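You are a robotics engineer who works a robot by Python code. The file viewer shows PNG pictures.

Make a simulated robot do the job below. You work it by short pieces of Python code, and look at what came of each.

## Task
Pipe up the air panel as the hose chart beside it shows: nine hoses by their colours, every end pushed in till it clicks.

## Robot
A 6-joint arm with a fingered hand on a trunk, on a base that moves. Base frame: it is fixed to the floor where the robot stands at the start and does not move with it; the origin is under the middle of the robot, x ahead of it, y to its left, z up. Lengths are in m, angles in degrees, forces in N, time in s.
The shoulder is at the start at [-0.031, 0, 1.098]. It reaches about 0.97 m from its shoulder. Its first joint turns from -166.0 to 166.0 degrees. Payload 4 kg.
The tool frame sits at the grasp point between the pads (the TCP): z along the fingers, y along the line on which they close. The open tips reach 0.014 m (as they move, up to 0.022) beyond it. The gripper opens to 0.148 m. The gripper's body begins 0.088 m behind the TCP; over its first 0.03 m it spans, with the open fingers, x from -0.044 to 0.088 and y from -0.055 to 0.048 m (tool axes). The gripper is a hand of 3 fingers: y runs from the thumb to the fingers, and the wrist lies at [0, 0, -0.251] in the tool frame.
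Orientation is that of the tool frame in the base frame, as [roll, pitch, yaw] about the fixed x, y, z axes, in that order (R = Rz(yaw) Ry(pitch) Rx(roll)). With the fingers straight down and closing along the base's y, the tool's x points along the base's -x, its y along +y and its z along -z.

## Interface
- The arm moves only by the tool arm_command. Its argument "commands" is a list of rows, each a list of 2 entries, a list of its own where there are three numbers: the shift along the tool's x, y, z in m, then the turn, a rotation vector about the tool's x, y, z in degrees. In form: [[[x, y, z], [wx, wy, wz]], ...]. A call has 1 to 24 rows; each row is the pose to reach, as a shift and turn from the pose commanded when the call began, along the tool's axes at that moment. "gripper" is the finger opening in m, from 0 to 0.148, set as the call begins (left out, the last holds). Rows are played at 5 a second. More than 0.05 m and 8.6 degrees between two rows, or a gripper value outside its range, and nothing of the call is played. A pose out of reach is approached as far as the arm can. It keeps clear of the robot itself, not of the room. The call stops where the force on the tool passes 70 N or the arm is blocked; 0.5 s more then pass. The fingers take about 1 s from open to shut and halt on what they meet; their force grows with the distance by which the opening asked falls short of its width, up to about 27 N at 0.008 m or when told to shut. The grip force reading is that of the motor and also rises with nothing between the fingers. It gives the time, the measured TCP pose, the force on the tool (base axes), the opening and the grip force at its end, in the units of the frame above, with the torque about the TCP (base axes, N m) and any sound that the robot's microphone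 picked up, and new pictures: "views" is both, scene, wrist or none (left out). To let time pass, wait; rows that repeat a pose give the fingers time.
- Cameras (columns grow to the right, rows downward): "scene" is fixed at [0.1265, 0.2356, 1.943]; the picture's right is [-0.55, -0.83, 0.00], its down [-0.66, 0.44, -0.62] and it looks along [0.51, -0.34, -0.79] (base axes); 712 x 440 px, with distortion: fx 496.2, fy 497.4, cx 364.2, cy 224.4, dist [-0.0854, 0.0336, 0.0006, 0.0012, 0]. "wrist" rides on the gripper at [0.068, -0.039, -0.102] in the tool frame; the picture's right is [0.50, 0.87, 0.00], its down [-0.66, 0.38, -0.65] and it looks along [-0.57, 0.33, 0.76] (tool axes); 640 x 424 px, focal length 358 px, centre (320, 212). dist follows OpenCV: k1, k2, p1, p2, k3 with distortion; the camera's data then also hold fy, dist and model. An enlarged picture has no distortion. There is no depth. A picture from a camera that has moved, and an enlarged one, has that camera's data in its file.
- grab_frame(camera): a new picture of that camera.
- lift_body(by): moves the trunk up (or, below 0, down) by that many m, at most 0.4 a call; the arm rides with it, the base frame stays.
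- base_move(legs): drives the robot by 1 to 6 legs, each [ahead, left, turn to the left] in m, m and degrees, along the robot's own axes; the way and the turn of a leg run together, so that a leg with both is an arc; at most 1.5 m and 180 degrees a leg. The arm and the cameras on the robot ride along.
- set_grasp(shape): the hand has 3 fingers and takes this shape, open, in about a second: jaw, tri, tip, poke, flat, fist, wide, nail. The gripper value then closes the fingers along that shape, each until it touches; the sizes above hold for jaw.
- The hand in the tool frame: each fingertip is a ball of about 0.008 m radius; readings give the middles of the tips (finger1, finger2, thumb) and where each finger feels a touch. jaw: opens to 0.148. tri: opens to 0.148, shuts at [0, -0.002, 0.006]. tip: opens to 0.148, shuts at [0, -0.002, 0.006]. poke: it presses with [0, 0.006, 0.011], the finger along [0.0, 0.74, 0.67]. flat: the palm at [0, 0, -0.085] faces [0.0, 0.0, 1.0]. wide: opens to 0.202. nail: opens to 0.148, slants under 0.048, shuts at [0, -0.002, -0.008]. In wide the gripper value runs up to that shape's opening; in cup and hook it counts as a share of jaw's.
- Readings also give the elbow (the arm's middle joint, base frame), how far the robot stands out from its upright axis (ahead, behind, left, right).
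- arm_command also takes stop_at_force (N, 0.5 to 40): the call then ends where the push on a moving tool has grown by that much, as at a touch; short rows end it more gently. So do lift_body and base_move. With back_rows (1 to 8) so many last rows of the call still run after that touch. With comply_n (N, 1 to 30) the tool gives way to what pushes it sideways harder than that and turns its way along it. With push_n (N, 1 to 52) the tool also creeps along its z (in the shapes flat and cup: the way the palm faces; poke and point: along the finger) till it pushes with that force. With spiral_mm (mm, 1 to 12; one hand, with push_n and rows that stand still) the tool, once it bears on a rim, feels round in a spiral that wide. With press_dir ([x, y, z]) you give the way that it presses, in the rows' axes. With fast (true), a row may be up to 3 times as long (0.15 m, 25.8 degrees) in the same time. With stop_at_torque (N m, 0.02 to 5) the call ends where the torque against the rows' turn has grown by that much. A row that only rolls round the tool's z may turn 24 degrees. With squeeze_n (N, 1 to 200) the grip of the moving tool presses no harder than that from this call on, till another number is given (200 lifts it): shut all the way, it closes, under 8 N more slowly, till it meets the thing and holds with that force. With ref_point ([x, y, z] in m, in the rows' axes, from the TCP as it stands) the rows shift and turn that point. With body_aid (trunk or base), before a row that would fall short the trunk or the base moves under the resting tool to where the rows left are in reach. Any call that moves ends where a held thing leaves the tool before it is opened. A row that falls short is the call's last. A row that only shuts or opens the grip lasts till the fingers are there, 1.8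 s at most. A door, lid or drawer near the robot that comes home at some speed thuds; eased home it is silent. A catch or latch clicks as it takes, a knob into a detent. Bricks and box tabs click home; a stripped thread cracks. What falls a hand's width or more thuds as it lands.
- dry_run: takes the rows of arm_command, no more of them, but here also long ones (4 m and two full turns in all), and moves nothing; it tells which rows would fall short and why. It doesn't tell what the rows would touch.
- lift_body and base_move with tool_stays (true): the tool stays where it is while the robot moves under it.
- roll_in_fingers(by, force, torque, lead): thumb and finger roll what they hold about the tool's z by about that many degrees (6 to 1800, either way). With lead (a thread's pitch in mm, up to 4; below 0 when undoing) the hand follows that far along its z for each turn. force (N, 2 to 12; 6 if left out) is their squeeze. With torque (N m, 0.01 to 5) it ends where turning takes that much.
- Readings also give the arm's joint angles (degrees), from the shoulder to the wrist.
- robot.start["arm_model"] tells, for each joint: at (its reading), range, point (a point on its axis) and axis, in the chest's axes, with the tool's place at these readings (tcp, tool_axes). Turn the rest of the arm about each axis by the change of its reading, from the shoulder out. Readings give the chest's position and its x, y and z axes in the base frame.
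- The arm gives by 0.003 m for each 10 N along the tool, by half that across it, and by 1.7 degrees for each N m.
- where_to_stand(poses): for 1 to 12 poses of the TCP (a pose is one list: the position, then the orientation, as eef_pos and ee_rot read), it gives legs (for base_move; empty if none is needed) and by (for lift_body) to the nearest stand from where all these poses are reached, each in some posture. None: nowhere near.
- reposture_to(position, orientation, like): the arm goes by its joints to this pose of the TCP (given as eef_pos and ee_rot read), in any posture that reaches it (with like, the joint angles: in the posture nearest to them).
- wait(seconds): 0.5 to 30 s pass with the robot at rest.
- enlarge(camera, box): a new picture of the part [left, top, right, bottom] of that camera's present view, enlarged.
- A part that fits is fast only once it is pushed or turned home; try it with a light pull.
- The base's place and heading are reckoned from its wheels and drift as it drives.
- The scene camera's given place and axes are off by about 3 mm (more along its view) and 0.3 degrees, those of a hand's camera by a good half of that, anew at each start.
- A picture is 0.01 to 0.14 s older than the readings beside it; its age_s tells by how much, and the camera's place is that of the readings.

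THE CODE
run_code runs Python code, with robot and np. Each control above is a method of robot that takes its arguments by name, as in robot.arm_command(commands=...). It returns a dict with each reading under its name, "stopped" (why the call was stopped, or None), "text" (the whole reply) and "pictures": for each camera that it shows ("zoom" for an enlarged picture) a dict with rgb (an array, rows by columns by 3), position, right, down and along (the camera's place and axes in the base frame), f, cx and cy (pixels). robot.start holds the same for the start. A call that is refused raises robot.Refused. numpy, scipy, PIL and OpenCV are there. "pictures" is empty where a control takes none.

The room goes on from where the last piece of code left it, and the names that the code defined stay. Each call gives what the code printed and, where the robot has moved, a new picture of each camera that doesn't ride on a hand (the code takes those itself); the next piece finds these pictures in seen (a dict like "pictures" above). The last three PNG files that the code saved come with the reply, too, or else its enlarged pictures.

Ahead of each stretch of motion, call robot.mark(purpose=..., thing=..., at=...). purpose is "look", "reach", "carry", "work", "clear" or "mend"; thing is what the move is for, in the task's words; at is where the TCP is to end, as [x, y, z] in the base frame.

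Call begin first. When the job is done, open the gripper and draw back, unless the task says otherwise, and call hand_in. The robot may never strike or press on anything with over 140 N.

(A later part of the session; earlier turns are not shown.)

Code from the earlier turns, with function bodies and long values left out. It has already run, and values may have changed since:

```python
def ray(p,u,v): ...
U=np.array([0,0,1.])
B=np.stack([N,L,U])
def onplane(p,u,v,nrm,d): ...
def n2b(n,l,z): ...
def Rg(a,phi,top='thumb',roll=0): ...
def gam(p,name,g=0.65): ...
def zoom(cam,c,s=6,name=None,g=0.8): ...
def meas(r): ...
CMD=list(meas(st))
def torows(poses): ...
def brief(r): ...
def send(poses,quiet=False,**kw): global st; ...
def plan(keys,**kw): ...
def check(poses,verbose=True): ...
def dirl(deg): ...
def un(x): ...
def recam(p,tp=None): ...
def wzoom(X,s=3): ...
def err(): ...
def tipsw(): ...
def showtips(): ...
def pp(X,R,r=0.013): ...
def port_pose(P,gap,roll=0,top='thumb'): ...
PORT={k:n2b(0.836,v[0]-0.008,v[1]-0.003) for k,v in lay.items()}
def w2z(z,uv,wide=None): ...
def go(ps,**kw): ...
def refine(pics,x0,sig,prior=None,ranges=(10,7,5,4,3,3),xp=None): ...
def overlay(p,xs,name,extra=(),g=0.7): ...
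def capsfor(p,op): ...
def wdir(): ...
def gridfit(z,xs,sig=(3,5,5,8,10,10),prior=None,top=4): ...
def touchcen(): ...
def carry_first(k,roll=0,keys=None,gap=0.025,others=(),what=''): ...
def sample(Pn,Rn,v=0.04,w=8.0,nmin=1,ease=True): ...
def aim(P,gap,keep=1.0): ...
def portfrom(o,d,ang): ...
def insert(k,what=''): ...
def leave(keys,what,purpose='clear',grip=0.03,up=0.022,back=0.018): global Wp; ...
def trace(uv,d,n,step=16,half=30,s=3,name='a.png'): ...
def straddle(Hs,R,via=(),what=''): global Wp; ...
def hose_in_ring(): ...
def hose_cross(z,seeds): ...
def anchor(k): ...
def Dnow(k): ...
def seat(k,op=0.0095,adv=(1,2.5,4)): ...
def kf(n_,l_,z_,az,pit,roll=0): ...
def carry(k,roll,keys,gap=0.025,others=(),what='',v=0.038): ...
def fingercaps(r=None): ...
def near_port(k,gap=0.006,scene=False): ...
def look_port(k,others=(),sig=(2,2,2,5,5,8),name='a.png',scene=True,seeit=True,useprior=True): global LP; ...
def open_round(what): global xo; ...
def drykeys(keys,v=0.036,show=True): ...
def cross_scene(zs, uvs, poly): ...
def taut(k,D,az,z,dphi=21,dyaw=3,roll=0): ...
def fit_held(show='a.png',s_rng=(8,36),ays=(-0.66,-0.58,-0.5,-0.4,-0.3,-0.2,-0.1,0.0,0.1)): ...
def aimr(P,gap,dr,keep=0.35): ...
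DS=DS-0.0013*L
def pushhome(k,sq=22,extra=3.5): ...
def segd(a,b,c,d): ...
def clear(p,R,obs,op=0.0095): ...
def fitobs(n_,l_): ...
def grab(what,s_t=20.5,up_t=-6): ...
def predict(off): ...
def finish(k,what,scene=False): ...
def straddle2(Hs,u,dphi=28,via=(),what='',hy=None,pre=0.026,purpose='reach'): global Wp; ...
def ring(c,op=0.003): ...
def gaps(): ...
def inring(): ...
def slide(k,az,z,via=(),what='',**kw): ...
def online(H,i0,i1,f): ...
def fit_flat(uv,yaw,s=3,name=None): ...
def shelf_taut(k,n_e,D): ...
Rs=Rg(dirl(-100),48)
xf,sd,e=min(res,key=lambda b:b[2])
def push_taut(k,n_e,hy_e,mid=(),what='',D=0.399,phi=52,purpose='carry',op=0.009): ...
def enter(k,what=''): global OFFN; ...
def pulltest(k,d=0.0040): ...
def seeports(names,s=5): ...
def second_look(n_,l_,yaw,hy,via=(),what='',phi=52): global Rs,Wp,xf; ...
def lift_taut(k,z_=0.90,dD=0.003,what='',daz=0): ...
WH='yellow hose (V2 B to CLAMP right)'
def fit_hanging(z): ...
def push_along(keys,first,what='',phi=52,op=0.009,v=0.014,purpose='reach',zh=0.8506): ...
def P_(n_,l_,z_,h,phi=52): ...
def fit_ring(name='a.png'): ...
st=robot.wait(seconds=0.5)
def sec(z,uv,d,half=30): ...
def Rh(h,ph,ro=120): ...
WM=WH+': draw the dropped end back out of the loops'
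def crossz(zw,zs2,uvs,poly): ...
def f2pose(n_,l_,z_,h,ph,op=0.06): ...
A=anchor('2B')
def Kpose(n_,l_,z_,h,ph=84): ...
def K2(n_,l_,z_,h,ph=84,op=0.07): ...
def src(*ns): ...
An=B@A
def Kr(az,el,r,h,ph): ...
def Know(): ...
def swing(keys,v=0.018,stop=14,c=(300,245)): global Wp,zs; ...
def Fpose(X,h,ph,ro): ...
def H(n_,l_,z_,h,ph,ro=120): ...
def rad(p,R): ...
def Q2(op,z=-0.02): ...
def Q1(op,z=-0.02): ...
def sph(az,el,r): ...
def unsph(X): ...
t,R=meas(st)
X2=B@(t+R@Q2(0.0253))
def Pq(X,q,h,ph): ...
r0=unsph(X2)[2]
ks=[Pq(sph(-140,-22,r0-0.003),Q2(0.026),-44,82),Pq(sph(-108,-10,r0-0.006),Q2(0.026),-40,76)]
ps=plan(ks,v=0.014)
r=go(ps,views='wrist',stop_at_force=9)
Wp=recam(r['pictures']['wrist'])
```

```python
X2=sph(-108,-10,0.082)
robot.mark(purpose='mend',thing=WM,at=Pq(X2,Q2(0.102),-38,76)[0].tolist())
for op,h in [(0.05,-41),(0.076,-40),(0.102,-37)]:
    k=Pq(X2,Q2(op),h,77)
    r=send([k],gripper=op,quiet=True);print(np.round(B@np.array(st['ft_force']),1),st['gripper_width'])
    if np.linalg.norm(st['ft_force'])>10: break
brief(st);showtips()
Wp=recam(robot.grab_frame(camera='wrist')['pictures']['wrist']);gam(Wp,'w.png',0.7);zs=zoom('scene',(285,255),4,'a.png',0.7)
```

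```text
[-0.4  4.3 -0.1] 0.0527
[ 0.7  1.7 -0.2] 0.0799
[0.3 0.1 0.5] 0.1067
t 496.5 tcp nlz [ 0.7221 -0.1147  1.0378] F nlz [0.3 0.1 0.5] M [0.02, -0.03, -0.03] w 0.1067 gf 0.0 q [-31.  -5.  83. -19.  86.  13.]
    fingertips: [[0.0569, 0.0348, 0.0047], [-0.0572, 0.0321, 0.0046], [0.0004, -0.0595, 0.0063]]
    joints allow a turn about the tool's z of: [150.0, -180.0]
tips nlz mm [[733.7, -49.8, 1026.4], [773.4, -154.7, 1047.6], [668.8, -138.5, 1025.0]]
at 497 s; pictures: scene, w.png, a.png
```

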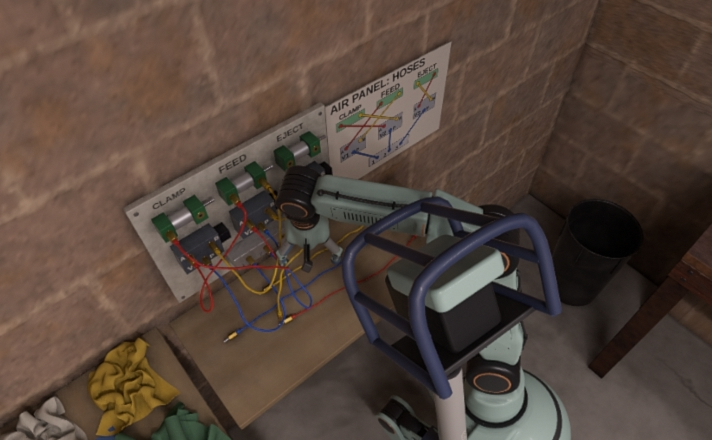

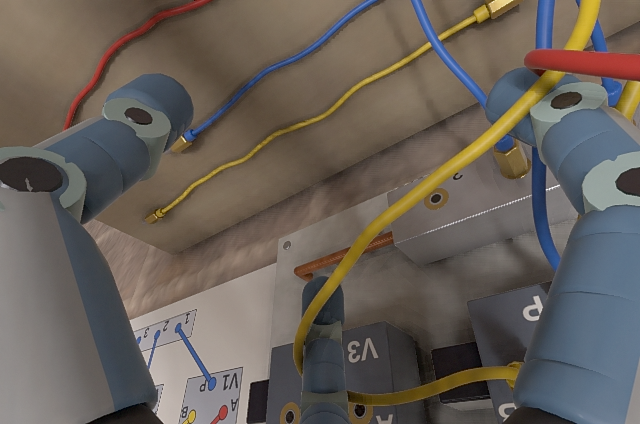

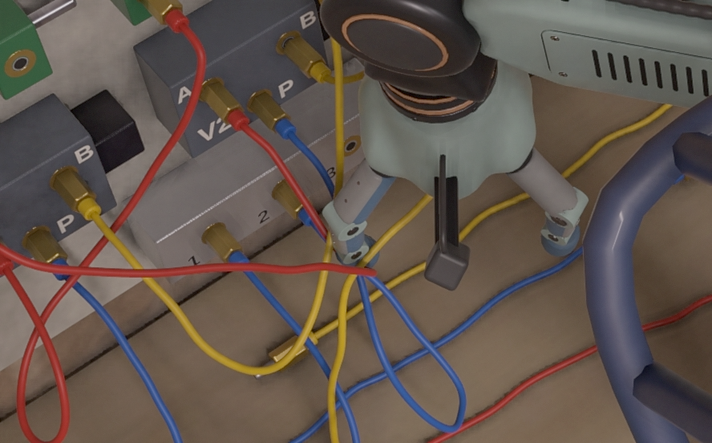

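```python
zw=recam(zoom('wrist',(520,100),3,'b.png',0.7));t,R=meas(st)
for uv in [(450,172),(490,138),(520,108),(545,82),(582,25)]:
    try:
        X=sec(zw,w2z(zw,uv),(0.75,-0.66) if uv[0]<560 else (0.4,-0.9),40);print('   tool',np.round(R.T@(X-t)*1000,1))
    except Exception as e: print(e)
zw2=recam(zoom('wrist',(340,330),3,'a.png',0.7))
for uv,d in [((345,265),(0.7,-0.7)),((312,315),(0.4,-0.9)),((400,399),(1,-0.2))]:
    try:
        X=sec(zw2,w2z(zw2,uv),d,40);print('   tool',np.round(R.T@(X-t)*1000,1))
    except Exception as e: print(e)
```

```text
[123. 443.] [ 699.   -67.3 1074. ]
   tool [ 44.9   1.5 -45.5]
[ 574. -333.] [737.5   1.2 957.7]
   tool [114.8  50.6  65.8]
[ 91. 348.] [ 715.2  -70.5 1049.2]
   tool [ 40.6  12.2 -18.1]
[373. 163.] [ 744.6  -41.1 1012.9]
   tool [63.4 46.7 18.7]
[1150.  276.] [ 764.4    4.6 1047.3]
   tool [ 91.2  86.5 -17.4]
[-7358202.  6885657.] [ 642.   -59.1 1121.8]
   tool [  64.4  -42.  -103.3]
[256. 134.] [ 675.7  -82.3 1103.2]
   tool [ 34.4 -22.4 -76.2]
[595. 856.] [ 786.2 -121.8 1137.8]
   tool [-48.9  66.8 -85.5]
at 498 s; pictures: b.png, a.png
```

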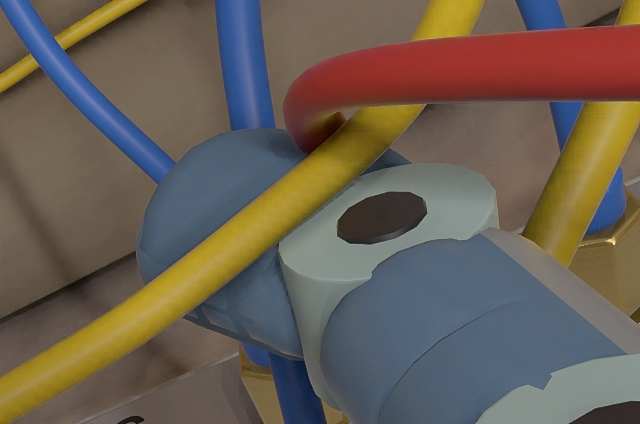

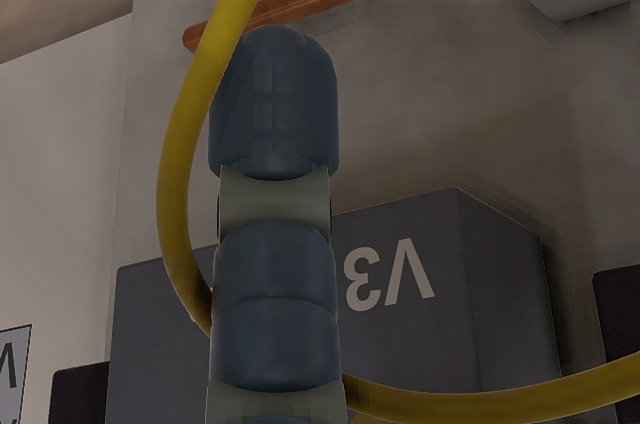

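```python
op=0.094
ks=[Pq(sph(-108,-11,0.083),Q2(op),-37,67),Pq(sph(-110,-16,0.086),Q2(op),-14,70),Pq(sph(-113,-18,0.091),Q2(op),14,78)]
ps=plan(ks,v=0.014);Q=check(ps)
for p,R_ in ps[::2]+ps[-1:]: print(np.round(B@p,3),np.round(B@(p+R_@Q1(op)),3))
robot.mark(purpose='mend',thing=WM,at=ps[-1][0].tolist())
r=go(ps,gripper=op,views='wrist',stop_at_force=8);print(err());showtips()
Wp=recam(r['pictures']['wrist']);gam(Wp,'w.png',0.7);zs=zoom('scene',(295,268),4,'a.png',0.7)
```

```text
rows 10 qend [-15. -16.  96.  -5.  74. -54.] margin [128.  68.  48. 133.  29. 118.] min|J6| 70 max step [ 4.  3.  5.  7.  4. 12.] err 0.0 body max n 0.754 min z 1.08
[ 0.728 -0.115  1.033] [ 0.734 -0.04   1.041]
[ 0.728 -0.13   1.022] [ 0.723 -0.054  1.027]
[ 0.718 -0.142  1.02 ] [ 0.694 -0.07   1.027]
[ 0.711 -0.159  1.022] [ 0.67  -0.096  1.03 ]
[ 0.708 -0.173  1.024] [ 0.655 -0.12   1.036]
[ 0.707 -0.175  1.025] [ 0.653 -0.124  1.037]
t 501.4 tcp nlz [ 0.7058 -0.1773  1.0268] F nlz [1.  2.3 0.9] M [-0.04, -0.02, 0.14] w 0.0949 gf 0.1 q [-15. -16.  97.  -4.  74. -54.]
    fingertips: [[0.0482, 0.0275, 0.006], [-0.0483, 0.0274, 0.006], [0.0004, -0.0547, 0.0062]]
    joints allow a turn about the tool's z of: [220.0, -110.0]
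meas-cmd mm [-1.2 -1.9  1.8] deg [ 0.27  0.1  -0.24]
tips nlz mm [[669.0, -137.0, 1015.4], [759.9, -164.6, 1032.4], [692.0, -229.2, 1014.8]]
at 502 s; pictures: scene, w.png, a.png
```

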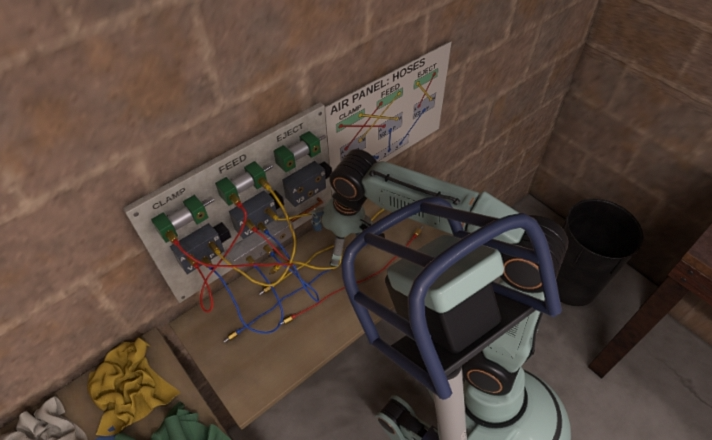

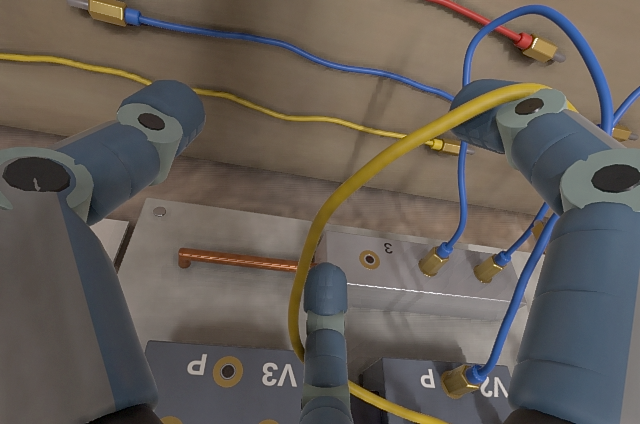

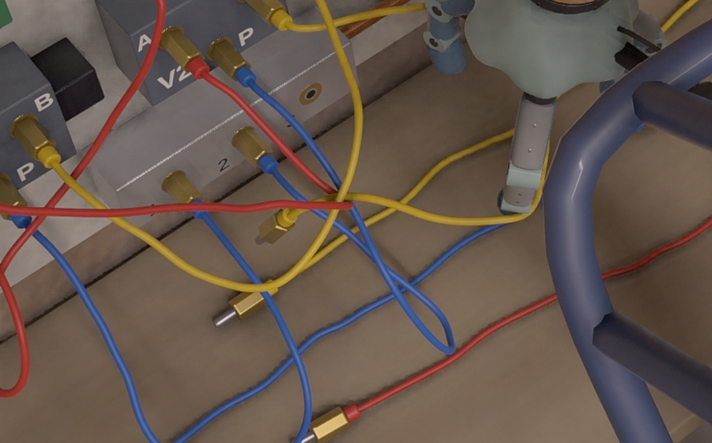

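```python
ks=[Pq(sph(-117,-24,0.098),Q2(op),44,84),Pq(sph(-118,-22,0.105),Q2(op),74,88)]
ps=plan(ks,v=0.02);Q=check(ps)
for p,R_ in ps[::2]+ps[-1:]:
    P=np.array([B@c[1] for c in capsfor(dict(tcp=(p,R_)),op)]);print(np.round(B@p,3),np.round(B@(p+R_@Q1(op,-0.005)),3),round(P[:,0].max(),3))
robot.mark(purpose='mend',thing=WM,at=ps[-1][0].tolist())
r=go(ps,views='wrist',stop_at_force=9);print(err());showtips()
Wp=recam(r['pictures']['wrist']);gam(Wp,'w.png',0.7);zs=zoom('scene',(320,262),4,'a.png',0.7)
```

```text
rows 10 qend [  -2.   -5.   82.    1.   88. -128.] margin [149.  68.  50. 160.  27.  44.] min|J6| 74 max step [ 3.  2.  2.  2.  2. 10.] err 0.0 body max n 0.793 min z 1.101
[ 0.707 -0.18   1.024] [ 0.661 -0.137  1.023] 0.781
[ 0.71  -0.196  1.021] [ 0.655 -0.166  1.022] 0.779
[ 0.716 -0.211  1.021] [ 0.655 -0.196  1.022] 0.773
[ 0.727 -0.224  1.022] [ 0.664 -0.225  1.025] 0.77
[ 0.739 -0.234  1.025] [ 0.677 -0.247  1.029] 0.797
[ 0.741 -0.235  1.026] [ 0.68 -0.25  1.03] 0.801
t 505.2 tcp nlz [ 0.7383 -0.2371  1.0252] F nlz [0.  0.  0.2] M [-0.02, 0.01, -0.01] w 0.0943 gf 0.0 q [  -1.   -5.   83.    2.   88. -128.]
    fingertips: [[0.0481, 0.0278, 0.0054], [-0.0472, 0.0267, 0.0063], [0.0004, -0.0547, 0.0062]]
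    joints allow a turn about the tool's z of: [300.0, -40.0]
meas-cmd mm [-2.4 -2.  -0.9] deg [ 0.48  0.22 -0.5 ]
tips nlz mm [[684.3, -249.8, 1018.9], [754.2, -185.1, 1021.2], [775.7, -276.8, 1017.6]]
at 505 s; pictures: scene, w.png, a.png
```

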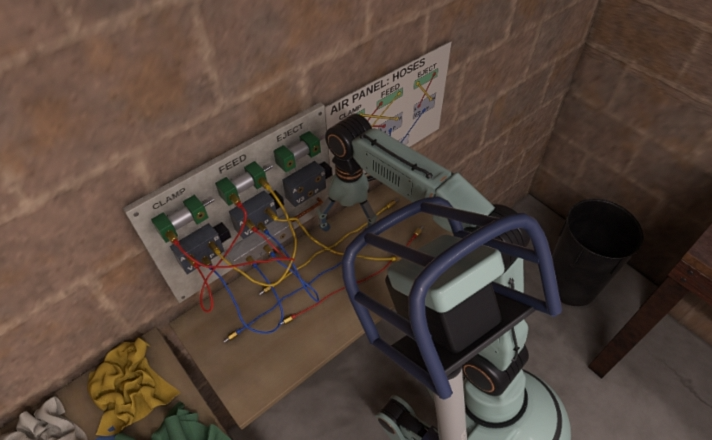

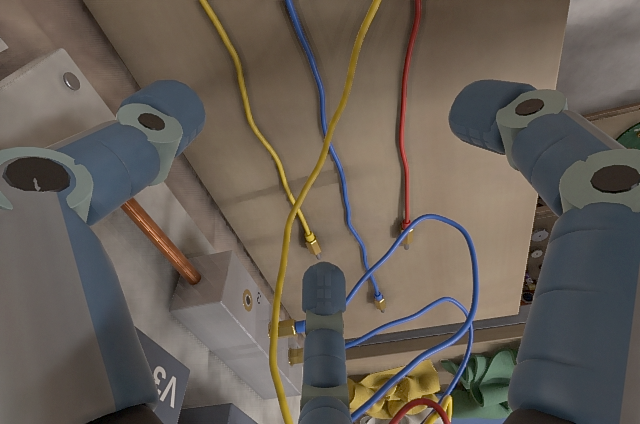

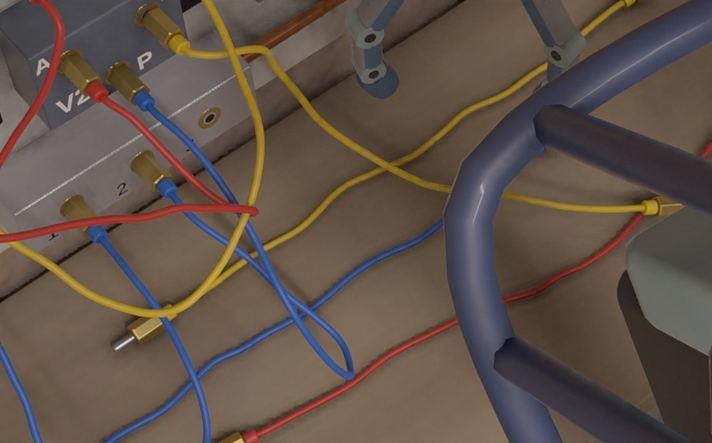

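```python
zs=zoom('scene',(397,245),6,'a.png',0.7)
print('DS',DS)
```

```text
DS [ 0.0003 -0.0024  0.0063]
at 505 s; pictures: a.png
```

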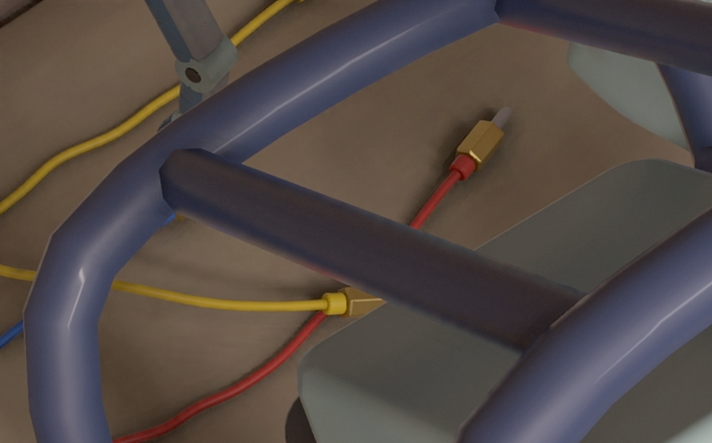

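```python
def sp(z,u,v,h=0.8465):
    o,d=ray(z,u,v);o=o+DS;X=o+d*(h-o[2])/d[2];return np.round(B@X*1000,1)
print('collar',sp(zs,335,303,0.851),'hex',sp(zs,365,302,0.849),'hose',sp(zs,250,306,0.853))
print('red', [sp(zs,*u,0.8425) for u in [(120,440),(200,405),(270,362),(320,318),(418,225),(450,180)]], 'red hex',sp(zs,480,143),sp(zs,508,112))
print('blue hex',sp(zs,178,213))
print(shelf_taut('2B',0.66,0.397),shelf_taut('2B',0.62,0.397))
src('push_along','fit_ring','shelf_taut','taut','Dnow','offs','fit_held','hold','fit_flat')
```

```text
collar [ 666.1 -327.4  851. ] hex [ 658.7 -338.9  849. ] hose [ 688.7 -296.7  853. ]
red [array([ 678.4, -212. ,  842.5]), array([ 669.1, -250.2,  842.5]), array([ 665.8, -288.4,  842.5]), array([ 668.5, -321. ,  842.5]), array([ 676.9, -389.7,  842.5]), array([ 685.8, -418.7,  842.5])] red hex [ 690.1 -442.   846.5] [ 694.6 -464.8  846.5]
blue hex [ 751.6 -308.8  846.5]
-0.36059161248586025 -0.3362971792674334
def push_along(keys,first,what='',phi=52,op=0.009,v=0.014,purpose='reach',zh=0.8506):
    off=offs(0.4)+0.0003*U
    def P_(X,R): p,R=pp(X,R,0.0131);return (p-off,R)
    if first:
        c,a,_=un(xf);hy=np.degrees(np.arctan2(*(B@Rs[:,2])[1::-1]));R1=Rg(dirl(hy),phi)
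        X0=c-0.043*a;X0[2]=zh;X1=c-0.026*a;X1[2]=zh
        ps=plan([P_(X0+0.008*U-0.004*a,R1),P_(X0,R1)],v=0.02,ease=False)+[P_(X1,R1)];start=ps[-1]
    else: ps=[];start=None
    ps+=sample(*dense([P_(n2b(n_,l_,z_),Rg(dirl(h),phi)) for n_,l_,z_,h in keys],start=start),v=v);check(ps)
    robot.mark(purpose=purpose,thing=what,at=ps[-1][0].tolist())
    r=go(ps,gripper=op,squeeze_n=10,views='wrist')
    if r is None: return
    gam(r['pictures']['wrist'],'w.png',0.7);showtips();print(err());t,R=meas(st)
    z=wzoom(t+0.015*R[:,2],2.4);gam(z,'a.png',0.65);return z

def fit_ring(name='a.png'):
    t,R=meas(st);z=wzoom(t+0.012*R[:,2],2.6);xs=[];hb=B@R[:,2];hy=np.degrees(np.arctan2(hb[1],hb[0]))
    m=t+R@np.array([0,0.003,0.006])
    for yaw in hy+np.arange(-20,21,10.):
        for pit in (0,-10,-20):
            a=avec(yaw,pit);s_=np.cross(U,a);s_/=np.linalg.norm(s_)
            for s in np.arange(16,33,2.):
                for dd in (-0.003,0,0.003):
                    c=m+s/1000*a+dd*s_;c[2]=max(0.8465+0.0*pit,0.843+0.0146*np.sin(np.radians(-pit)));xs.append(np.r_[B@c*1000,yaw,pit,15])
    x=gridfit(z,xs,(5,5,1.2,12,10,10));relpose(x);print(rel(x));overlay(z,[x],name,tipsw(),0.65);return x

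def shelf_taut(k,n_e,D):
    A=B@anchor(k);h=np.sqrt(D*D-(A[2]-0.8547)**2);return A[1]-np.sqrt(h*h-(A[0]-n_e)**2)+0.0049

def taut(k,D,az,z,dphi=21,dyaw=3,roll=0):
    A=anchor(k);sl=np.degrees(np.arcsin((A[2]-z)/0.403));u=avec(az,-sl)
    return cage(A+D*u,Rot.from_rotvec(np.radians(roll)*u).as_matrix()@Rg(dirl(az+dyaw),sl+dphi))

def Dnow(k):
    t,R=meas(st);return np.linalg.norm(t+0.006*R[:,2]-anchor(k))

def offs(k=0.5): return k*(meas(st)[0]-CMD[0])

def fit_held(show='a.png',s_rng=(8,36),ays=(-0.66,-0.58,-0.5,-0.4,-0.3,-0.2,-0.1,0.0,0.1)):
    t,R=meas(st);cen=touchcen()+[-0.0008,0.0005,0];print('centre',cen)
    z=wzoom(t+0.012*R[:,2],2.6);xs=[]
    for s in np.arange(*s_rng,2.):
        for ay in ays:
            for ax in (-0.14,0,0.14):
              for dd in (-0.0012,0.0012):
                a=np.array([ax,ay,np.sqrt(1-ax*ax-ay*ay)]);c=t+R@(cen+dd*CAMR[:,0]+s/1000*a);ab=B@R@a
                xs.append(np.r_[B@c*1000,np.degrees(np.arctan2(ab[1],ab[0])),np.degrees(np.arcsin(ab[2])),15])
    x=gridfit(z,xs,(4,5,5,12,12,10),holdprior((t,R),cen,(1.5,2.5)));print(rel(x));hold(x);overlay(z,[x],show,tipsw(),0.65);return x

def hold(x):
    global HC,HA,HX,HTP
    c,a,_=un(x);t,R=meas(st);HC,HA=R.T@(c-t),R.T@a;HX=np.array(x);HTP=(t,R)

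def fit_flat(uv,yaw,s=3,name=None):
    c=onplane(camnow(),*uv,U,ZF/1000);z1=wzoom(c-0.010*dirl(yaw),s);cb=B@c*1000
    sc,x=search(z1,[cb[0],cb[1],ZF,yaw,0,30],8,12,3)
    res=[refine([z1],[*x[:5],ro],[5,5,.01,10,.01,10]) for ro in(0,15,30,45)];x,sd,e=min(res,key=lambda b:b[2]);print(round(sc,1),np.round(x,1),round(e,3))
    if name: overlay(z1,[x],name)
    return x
at 505 s; pictures: none, as the robot has not moved
```

```python
for hy in (-100,-108,-116):
    Rs_=Rg(dirl(hy),52);c=n2b(0.657,-0.342,0.8465);a=dirl(-124)
    pg,_=pp(c-0.043*a+0.004*U,Rs_);look=(pg-0.022*Rs_[:,2]+0.012*U,Rs_)
    end=pp(n2b(0.646,-0.358,0.8506),Rs_,0.0131)
    ps=plan([look,end],v=0.034);check(ps);print(hy,robot.dry_run(commands=torows(ps))['text'][:130])
```

```text
rows 14 qend [ -9.  -5. 121. -38.  73. -47.] margin [145.  78.  26. 126.  27.  44.] min|J6| 73 max step [ 3.  2.  5.  5.  4. 10.] err 0.0 body max n 0.79 min z 0.899
-100 every row is in reach
fingertips at the last pose, as now bent (base frame): [[0.635, -0.255, 0.837], [0.73, -0.261, 0.837], [0.68
rows 14 qend [ -7.  -3. 118. -35.  76. -43.] margin [146.  79.  29. 129.  25.  44.] min|J6| 76 max step [ 3.  2.  6.  5.  4. 10.] err 0.0 body max n 0.8 min z 0.899
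-108 every row is in reach
fingertips at the last pose, as now bent (base frame): [[0.639, -0.249, 0.837], [0.732, -0.268, 0.837], [0.6
rows 15 qend [ -5.  -1. 114. -32.  79. -40.] margin [148.  79.  33. 132.  21.  44.] min|J6| 79 max step [ 3.  2.  6.  5.  4. 10.] err 0.0 body max n 0.82 min z 0.899
-116 every row is in reach
fingertips at the last pose, as now bent (base frame): [[0.643, -0.243, 0.837], [0.732, -0.275, 0.837], [0.6
at 505 s; pictures: scene
```

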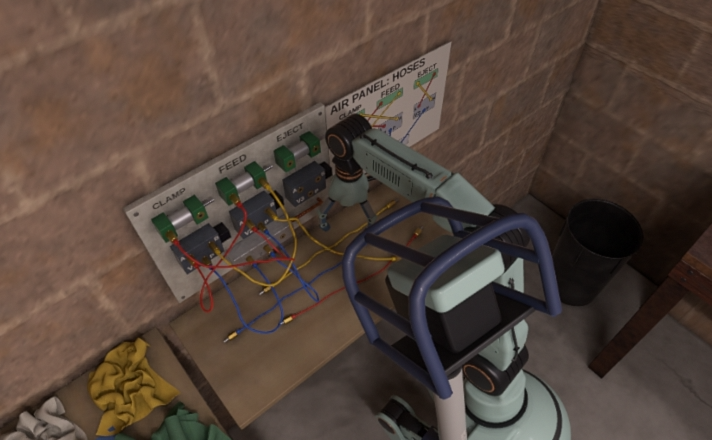

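```python
second_look(657,-342,-124,-114,via=[(n2b(0.715,-0.275,0.975),Rg(dirl(-80),72))],what=WH)
```

```text
rows 12 qend [-14.   4. 102. -30.  89. -38.] margin [150.  75.  45. 134.  26.  44.] min|J6| 80 max step [ 2.  3.  3.  5.  3. 10.] err 0.0 body max n 0.804 min z 0.928
t 508.0 tcp nlz [ 0.6832 -0.2949  0.8859] F nlz [ 0.4 -0.3 -0.1] M [0.01, -0.01, 0.04] w 0.0114 gf 0.1 q [-13.   4. 102. -29.  88. -38.]
    fingertips: [[0.0126, 0.0076, 0.0065], [-0.012, 0.0065, 0.0059], [-0.0008, -0.0139, 0.0057]]
    joints allow a turn about the tool's z of: [210.0, -130.0]
meas-cmd mm [-2.8  0.3 -2.7] deg [ 0.49  0.11 -0.64]
5.7 [ 652.7 -346.3  846.  -116.6  -14.    -1.4] 0.055
at 508 s; pictures: scene, w.png, a.png
```

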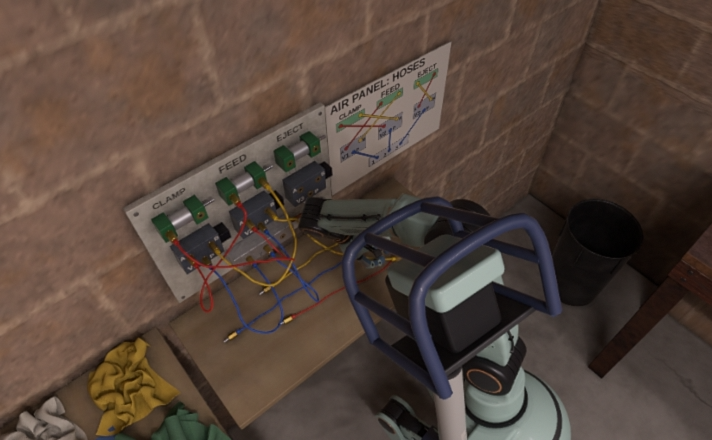

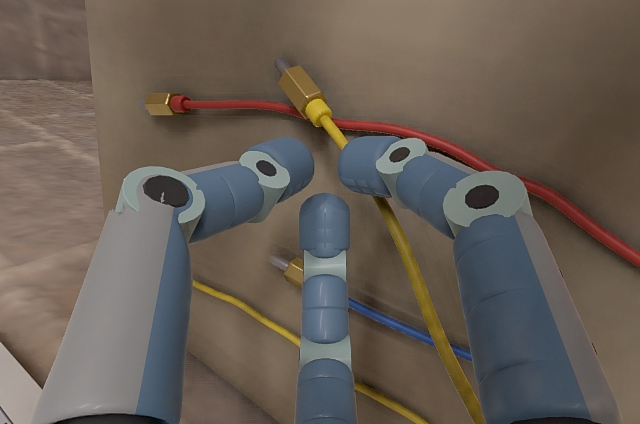

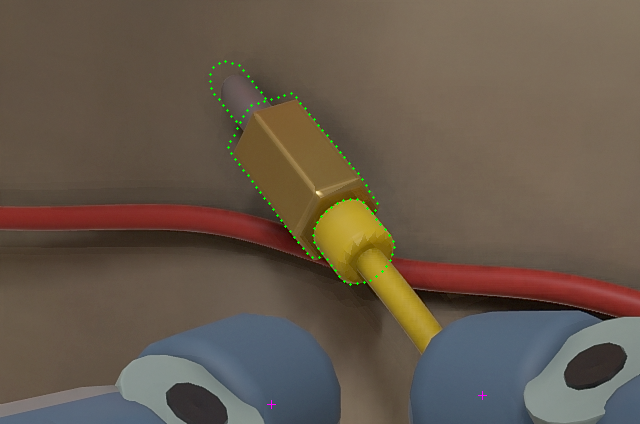

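```python
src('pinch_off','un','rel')
z1=wzoom(un(xf)[0]-0.008*un(xf)[1],3)
res=[refine([z1],[654,-344,z_,-117,pt,ro],[5,5,2.5,10,8,10]) for z_ in (848,851) for ro in(0,15) for pt in(-10,-20)]
for x,sd,e in sorted(res,key=lambda b:b[2])[:4]: print(np.round(x,1),round(e,3))
xf=min(res,key=lambda b:b[2])[0];overlay(z1,[xf],'a.png',tipsw())
RED=np.array([B@onplane(Wp,*u,U,0.8422) for u in [(620,250),(530,185),(440,143),(370,127),(330,122),(280,108),(230,104),(190,104)]]);print(np.round(RED*1000,1))
p,R=pp(n2b(0.66,-0.33,0.8506),Rs,0.0131)
print([np.round(B@(p+R@np.array(f))*1000,1) for f in [[.866*.0125,.5*.0125,.006],[-.866*.0125,.5*.0125,.006],[0,-.0125,.006]]])
```

```text
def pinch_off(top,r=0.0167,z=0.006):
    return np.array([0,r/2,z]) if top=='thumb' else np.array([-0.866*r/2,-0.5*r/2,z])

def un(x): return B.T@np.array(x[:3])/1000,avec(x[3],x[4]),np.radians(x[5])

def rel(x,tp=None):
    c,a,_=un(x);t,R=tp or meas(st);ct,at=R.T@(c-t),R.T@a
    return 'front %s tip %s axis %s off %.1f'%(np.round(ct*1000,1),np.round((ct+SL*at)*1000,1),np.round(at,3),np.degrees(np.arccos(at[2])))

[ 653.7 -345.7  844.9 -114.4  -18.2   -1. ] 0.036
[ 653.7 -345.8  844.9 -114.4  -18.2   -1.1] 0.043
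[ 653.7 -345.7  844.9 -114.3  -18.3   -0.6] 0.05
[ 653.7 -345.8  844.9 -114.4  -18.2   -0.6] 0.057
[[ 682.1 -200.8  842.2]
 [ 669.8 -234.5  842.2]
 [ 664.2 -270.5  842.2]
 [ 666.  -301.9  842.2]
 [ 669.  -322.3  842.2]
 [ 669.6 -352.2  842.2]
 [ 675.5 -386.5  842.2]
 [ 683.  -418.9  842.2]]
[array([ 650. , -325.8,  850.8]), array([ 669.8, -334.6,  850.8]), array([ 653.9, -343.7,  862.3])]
at 508 s; pictures: a.png
```

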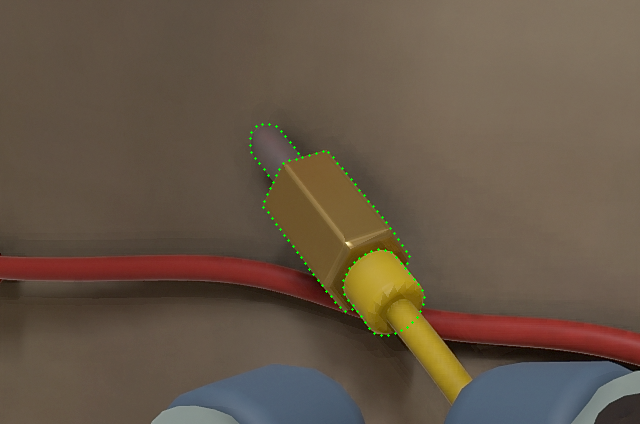

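```python
z=push_along([(0.656,-0.341,0.8538,-115),(0.6485,-0.3555,0.8538,-116)],True,what=WH,zh=0.8545,purpose='mend')
print(Dnow('2B'))
```

```text
rows 8 qend [ -6.  -0. 113. -31.  80. -40.] margin [151.  84.  34. 133.  26. 132.] min|J6| 80 max step [2. 1. 3. 1. 3. 1.] err 0.0 body max n 0.793 min z 0.903
t 510.1 tcp nlz [ 0.6465 -0.356   0.8619] F nlz [0.2 0.5 0.2] M [0.03, 0.01, 0.02] w 0.0102 gf 0.1 q [ -5.  -0. 114. -31.  80. -40.]
    fingertips: [[0.0105, 0.0054, 0.0058], [-0.012, 0.0061, 0.0058], [0.0001, -0.0137, 0.0054]]
    touch: [[0.0042, 0.0045, 0.0085], [-0.0048, 0.0044, 0.0079], [0.0001, -0.0067, 0.0112]]
    joints allow a turn about the tool's z of: [210.0, -130.0]
tips nlz mm [[637.4, -350.6, 854.1], [657.8, -360.1, 853.5], [640.2, -368.6, 866.0]]
meas-cmd mm [-2.5  1.  -1.4] deg [ 0.45  0.23 -0.34]
0.3969879269999675
at 510 s; pictures: scene, w.png, a.png
```

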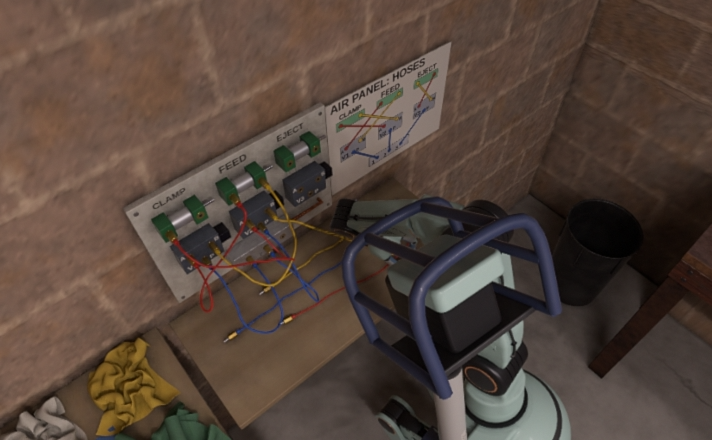

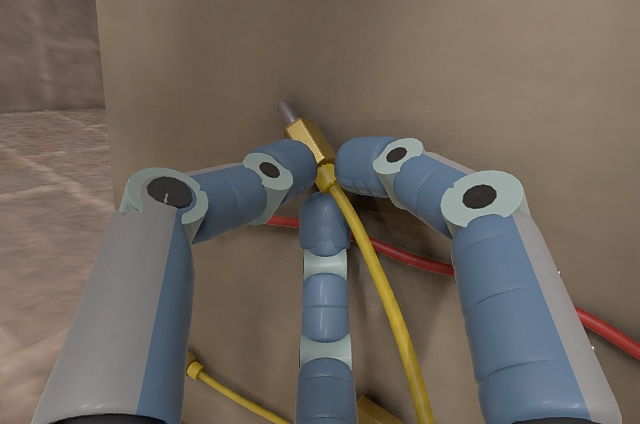

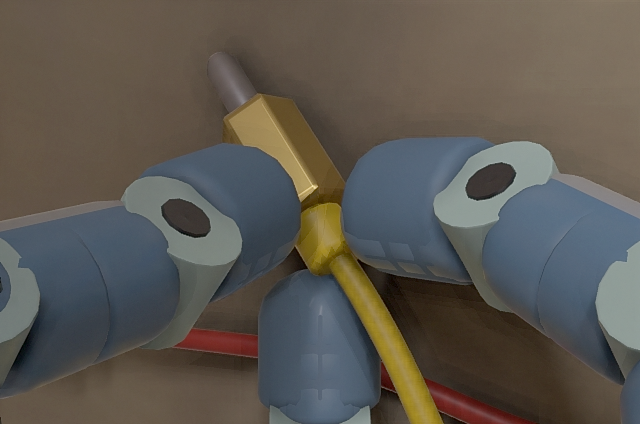

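```python
robot.mark(purpose='mend',thing=WH,at=(CMD[0]+0.004*dirl(-119)).tolist())
send(plan([(CMD[0]+0.0045*dirl(-119),CMD[1])],v=0.004,ease=False));print(Dnow('2B'));x=fit_ring()
```

```text
t 511.1 tcp nlz [ 0.6425 -0.3598  0.8631] F nlz [0.4 1.1 1.3] M [0.01, -0.06, 0.02] w 0.01 gf 0.0 q [ -5.  -1. 114. -31.  80. -41.]
    fingertips: [[0.0105, 0.0054, 0.0058], [-0.012, 0.0061, 0.0058], [0.0001, -0.0137, 0.0054]]
    touch: [[0.0041, 0.0048, 0.0069], [-0.0047, 0.0046, 0.0073], -]
    joints allow a turn about the tool's z of: [210.0, -130.0]
0.40063737413399775
grid 1.61 [ 627.9 -385.2  846.1 -123.4  -17.9   30.4] [0.2 0.6 0.9 0.7 0.8 3. ] 0.041
tips (s,side,up) mm [[30.1, -12.3, -0.1], [33.1, 9.9, -1.7], [20.9, -0.1, 15.4]]
front [  1.8 -12.8  31.3] tip [  3.5 -21.   43.2] axis [ 0.116 -0.561  0.82 ] off 35.0
at 511 s; pictures: scene, a.png
```

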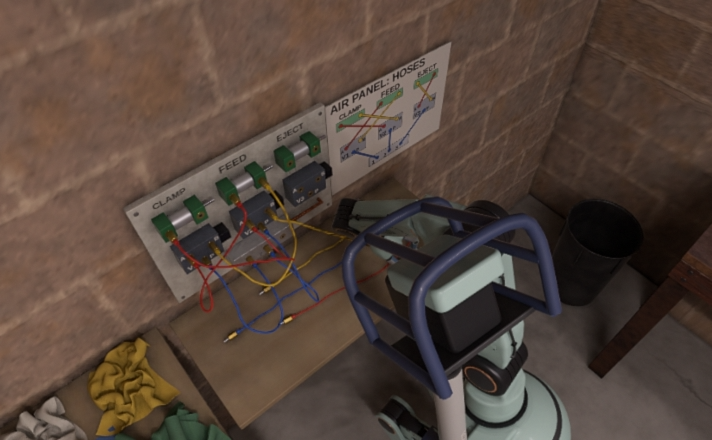

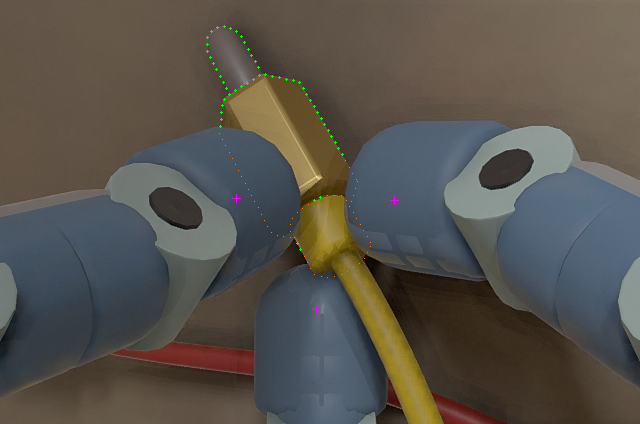

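```python
t,R=meas(st);c0=t+0.006*R[:,2];u=B@(c0-A);az=np.degrees(np.arctan2(u[1],u[0]));print(az,np.round(B@c0,4))
zt=(B@c0)[2]+0.008;Dn=0.4028;hh=np.sqrt(Dn**2-(An[2]-zt)**2);c1=A+hh*dirl(az);c1[2]=zt
k=(CMD[0]+c1-c0,CMD[1]);robot.mark(purpose='mend',thing=WH,at=k[0].tolist())
send(plan([k],v=0.004,ease=False));print(Dnow('2B'));x=fit_held('a.png',(20,38),(-0.66,-0.58,-0.5,-0.4,-0.3,-0.2)) if st.get('touch') is not None else fit_ring()
```

```text
-120.26649319292416 [ 0.6408 -0.3631  0.8583]
t 512.2 tcp nlz [ 0.6396 -0.3677  0.8713] F nlz [ 0.7 -0.1  1. ] M [0.02, -0.03, -0.02] w 0.0105 gf 0.0 q [ -4.  -2. 114. -31.  80. -42.]
    fingertips: [[0.0108, 0.0077, 0.0064], [-0.012, 0.0061, 0.0058], [0.0004, -0.0134, 0.0062]]
    touch: [[0.0055, 0.0032, 0.005], [-0.003, 0.0052, 0.0048], -]
    joints allow a turn about the tool's z of: [210.0, -130.0]
0.40289972194309587
centre [-0.0008  0.0015  0.005 ]
grid 1.6 [ 628.7 -387.6  850.7 -121.4  -34.9   20.2] [0.2 0.6 1.  0.7 0.7 2.3] 0.045
front [ 0.8 -5.4 30.2] tip [ 1.8 -9.7 44. ] axis [ 0.068 -0.298  0.952] off 17.8
at 512 s; pictures: scene, a.png
```

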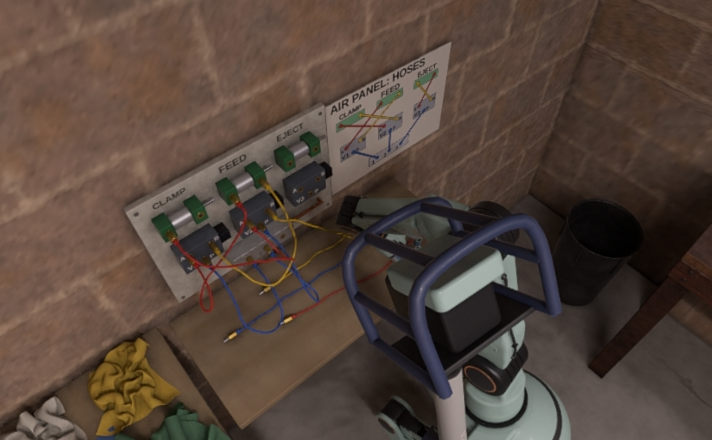

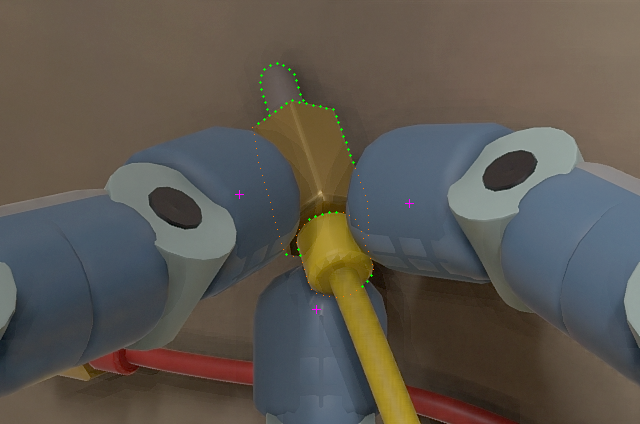

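```python
send([tuple(CMD)]*2,gripper=0.0,squeeze_n=10)
x=lift_taut('2B',z_=0.905,dD=0.0005,what=WH,daz=3)
```

```text
t 513.1 tcp nlz [ 0.6394 -0.3676  0.8717] F nlz [-0.3  0.6  1. ] M [-0.02, 0.0, 0.01] w 0.0095 gf 9.8 q [ -4.  -2. 114. -31.  80. -42.]
    mean force: [-0.28, 0.35, 0.73]
    fingertips: [[0.0096, 0.0056, 0.0046], [-0.0098, 0.0037, 0.0043], [0.0005, -0.0091, 0.0039]]
    touch: [[0.0051, 0.0029, 0.0054], [-0.0049, 0.0027, 0.005], [0.0009, -0.0054, 0.0079]]
    joints allow a turn about the tool's z of: [210.0, -130.0]
rows 5 qend [ -2.  -4. 112. -36.  85. -47.] margin [160.  80.  33. 128.  30. 125.] min|J6| 80 max step [1. 1. 1. 2. 2. 2.] err 0.0 body max n 0.768 min z 0.915
t 514.5 tcp nlz [ 0.6424 -0.3959  0.9094] F nlz [-0.   0.4  0.8] M [0.0, -0.02, 0.01] w 0.0091 gf 9.5 q [ -2.  -4. 112. -35.  84. -47.]
    fingertips: [[0.0096, 0.0056, 0.0046], [-0.0098, 0.0037, 0.0043], [0.0005, -0.0091, 0.0039]]
    touch: [[0.0046, 0.0031, 0.0057], [-0.0049, 0.0025, 0.006], [0.0006, -0.0038, 0.0071]]
    joints allow a turn about the tool's z of: [220.0, -120.0]
D 0.4041208160848354
centre [-0.0007  0.0017  0.005 ]
grid 0.96 [ 632.9 -416.5  887.8 -117.7  -37.4   22.5] [0.4 1.1 1.6 1.2 0.9 2.2] 0.045
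front [-0.  -2.6 31.2] tip [ 0.6 -5.4 45.5] axis [ 0.04  -0.19   0.981] off 11.2
at 514 s; pictures: scene, b.png
```

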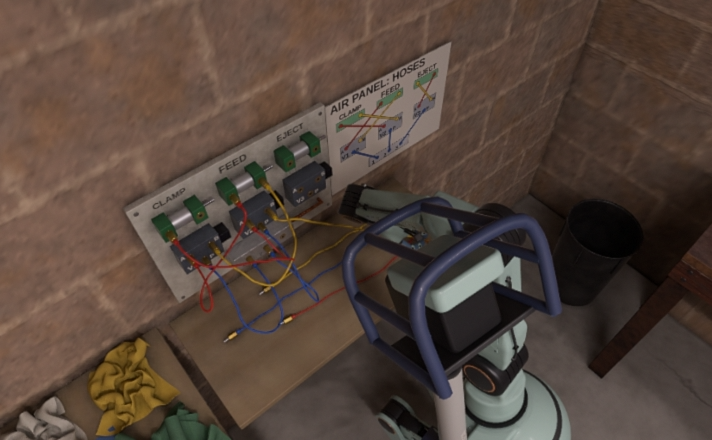

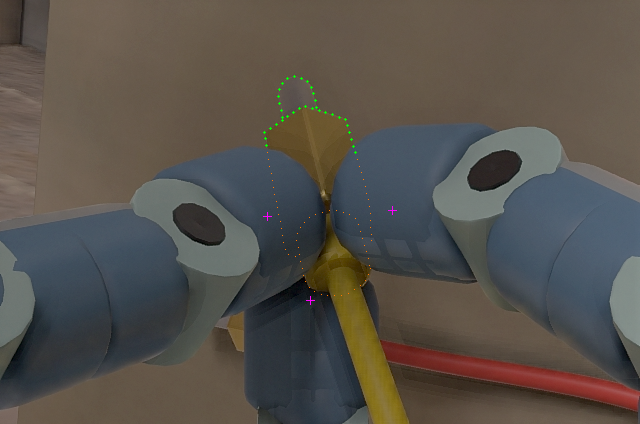

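```python
print({k:np.round(B@v*1000,1).tolist() for k,v in PORT.items()})
keys=[kf(0.665,-0.385,0.975,-96,-20,2),kf(0.69,-0.31,1.06,-64,-6,3),kf(0.71,-0.19,1.19,-8,8,-4),kf(0.73,-0.06,1.24,14,6,-12),kf(0.76,0.04,1.215,8,2,-18)]
for roll in (-10,-20,-30):
    print(roll,drykeys(keys+[port_pose(PORT['CR'],0.025,roll),port_pose(PORT['CR'],-0.02,roll)]))
ps=plan(keys+[port_pose(PORT['CR'],0.025,-20)],v=0.04)
print([round(np.linalg.norm(p+0.006*R[:,2]-A),3) for p,R in ps])
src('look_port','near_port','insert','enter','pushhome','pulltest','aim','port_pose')
```

```text
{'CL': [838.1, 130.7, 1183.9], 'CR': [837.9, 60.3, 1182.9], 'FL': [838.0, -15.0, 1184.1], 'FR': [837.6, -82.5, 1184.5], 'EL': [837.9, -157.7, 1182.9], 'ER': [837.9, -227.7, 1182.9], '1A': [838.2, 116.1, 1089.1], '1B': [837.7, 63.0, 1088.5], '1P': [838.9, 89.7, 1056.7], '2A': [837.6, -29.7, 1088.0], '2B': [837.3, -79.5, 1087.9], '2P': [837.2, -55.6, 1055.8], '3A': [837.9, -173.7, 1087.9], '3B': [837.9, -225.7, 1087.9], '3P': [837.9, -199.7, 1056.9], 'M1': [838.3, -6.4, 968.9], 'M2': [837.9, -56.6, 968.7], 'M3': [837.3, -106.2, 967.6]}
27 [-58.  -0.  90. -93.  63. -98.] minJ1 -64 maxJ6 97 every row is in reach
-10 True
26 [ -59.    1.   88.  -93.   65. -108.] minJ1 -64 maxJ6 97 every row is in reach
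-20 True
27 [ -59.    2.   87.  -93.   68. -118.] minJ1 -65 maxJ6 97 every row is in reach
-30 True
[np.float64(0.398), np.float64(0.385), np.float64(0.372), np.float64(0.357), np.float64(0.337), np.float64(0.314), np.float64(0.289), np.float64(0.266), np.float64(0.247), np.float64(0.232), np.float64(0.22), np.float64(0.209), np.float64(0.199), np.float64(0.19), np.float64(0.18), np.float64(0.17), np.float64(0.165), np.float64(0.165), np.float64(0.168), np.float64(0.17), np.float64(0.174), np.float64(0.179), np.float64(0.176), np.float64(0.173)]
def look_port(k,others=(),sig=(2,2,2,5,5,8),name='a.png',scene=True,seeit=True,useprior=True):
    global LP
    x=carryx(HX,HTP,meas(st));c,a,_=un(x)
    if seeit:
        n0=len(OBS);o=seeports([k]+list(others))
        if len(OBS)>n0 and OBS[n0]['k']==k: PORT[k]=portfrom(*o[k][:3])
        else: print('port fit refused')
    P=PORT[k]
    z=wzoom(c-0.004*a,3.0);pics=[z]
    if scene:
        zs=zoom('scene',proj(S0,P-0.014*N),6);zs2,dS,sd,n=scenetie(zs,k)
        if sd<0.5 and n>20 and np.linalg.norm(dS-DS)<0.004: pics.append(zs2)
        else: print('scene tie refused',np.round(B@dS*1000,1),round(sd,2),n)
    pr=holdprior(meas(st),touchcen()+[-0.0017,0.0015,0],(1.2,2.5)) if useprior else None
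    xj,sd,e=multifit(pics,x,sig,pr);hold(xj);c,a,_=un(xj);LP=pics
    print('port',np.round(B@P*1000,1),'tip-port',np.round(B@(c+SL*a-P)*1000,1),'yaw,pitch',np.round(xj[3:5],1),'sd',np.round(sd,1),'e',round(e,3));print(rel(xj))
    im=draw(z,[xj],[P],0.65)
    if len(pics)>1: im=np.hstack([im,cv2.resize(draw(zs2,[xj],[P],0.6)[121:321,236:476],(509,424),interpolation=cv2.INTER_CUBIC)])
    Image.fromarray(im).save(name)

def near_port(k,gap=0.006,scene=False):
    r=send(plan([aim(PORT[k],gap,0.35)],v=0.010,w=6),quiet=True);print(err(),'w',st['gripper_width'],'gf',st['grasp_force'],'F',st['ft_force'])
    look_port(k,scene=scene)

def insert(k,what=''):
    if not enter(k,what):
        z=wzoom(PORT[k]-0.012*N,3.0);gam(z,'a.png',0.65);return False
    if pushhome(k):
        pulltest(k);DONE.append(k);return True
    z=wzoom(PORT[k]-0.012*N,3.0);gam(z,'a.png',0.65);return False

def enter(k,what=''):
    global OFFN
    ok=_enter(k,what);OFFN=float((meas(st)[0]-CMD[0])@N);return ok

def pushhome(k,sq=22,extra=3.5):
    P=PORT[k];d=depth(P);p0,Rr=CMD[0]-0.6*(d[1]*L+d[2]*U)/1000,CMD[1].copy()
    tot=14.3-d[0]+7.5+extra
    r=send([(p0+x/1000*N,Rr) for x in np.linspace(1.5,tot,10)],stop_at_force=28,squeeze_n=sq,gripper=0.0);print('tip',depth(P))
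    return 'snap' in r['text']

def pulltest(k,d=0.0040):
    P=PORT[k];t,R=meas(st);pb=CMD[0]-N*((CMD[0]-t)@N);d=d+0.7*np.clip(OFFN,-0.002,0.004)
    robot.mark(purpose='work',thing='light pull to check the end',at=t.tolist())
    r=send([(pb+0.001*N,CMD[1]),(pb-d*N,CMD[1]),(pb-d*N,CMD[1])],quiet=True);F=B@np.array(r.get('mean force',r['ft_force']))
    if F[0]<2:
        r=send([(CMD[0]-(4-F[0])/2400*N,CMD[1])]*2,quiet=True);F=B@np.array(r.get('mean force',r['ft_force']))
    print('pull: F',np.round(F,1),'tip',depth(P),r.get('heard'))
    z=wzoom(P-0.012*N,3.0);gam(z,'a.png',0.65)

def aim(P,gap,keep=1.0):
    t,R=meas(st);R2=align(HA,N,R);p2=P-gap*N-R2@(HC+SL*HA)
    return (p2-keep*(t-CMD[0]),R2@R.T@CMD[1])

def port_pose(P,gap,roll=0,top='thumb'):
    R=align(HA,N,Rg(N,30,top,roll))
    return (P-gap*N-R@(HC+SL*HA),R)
at 514 s; pictures: scene
```

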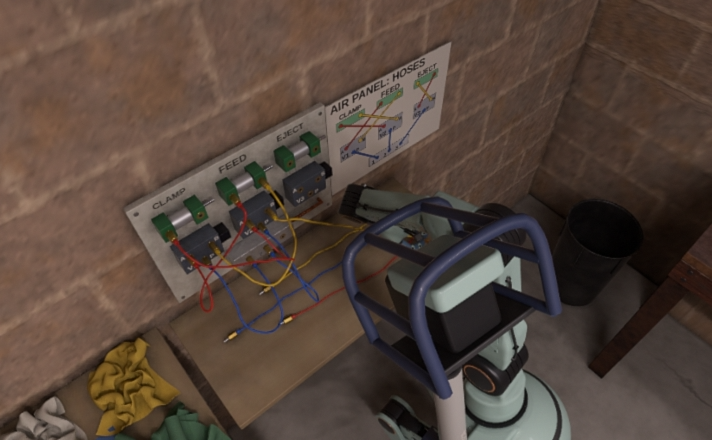

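```python
carry('CR',-20,keys,others=[],what=WH,v=0.038)
```

```text
rows 25 qend [ -65.   -2.   93.  -93.   71. -106.] margin [99. 46. 17. 62. 18. 64.] min|J6| 46 max step [5. 8. 6. 6. 7. 6.] err 0.0 body max n 0.766 min z 0.947
t 520.2 tcp nlz [0.766  0.0585 1.1864] F nlz [-0.8  0.3 -1. ] M [-0.03, -0.05, 0.02] w 0.0091 gf 10.1 q [ -65.   -2.   94.  -93.   71. -106.]
    fingertips: [[0.0101, 0.0032, 0.005], [-0.0098, 0.0037, 0.0043], [-0.0003, -0.0078, 0.0049]]
    touch: [[0.0054, 0.0035, 0.0054], [-0.0043, 0.0015, 0.0047], [0.0012, -0.0028, 0.0057]]
    joints allow a turn about the tool's z of: [270.0, -60.0]
meas-cmd mm [-1.2 -1.7 -0.1] deg [ 0.16  0.18 -0.17]
CR [ 837.9   61.4 1183.5] r 8.46 sd 0.04 48
port [ 838.    61.5 1183.5] tip-port [-25.   -2.7  -1.2] yaw,pitch [0.1 0.5] sd [1.3 0.4 0.8 0.5 0.6 1.8] e 0.017
front [-0.4 -2.5 32.6] tip [ 0.2 -5.4 46.9] axis [ 0.039 -0.203  0.978] off 11.9
at 520 s; pictures: scene, w.png, a.png
```

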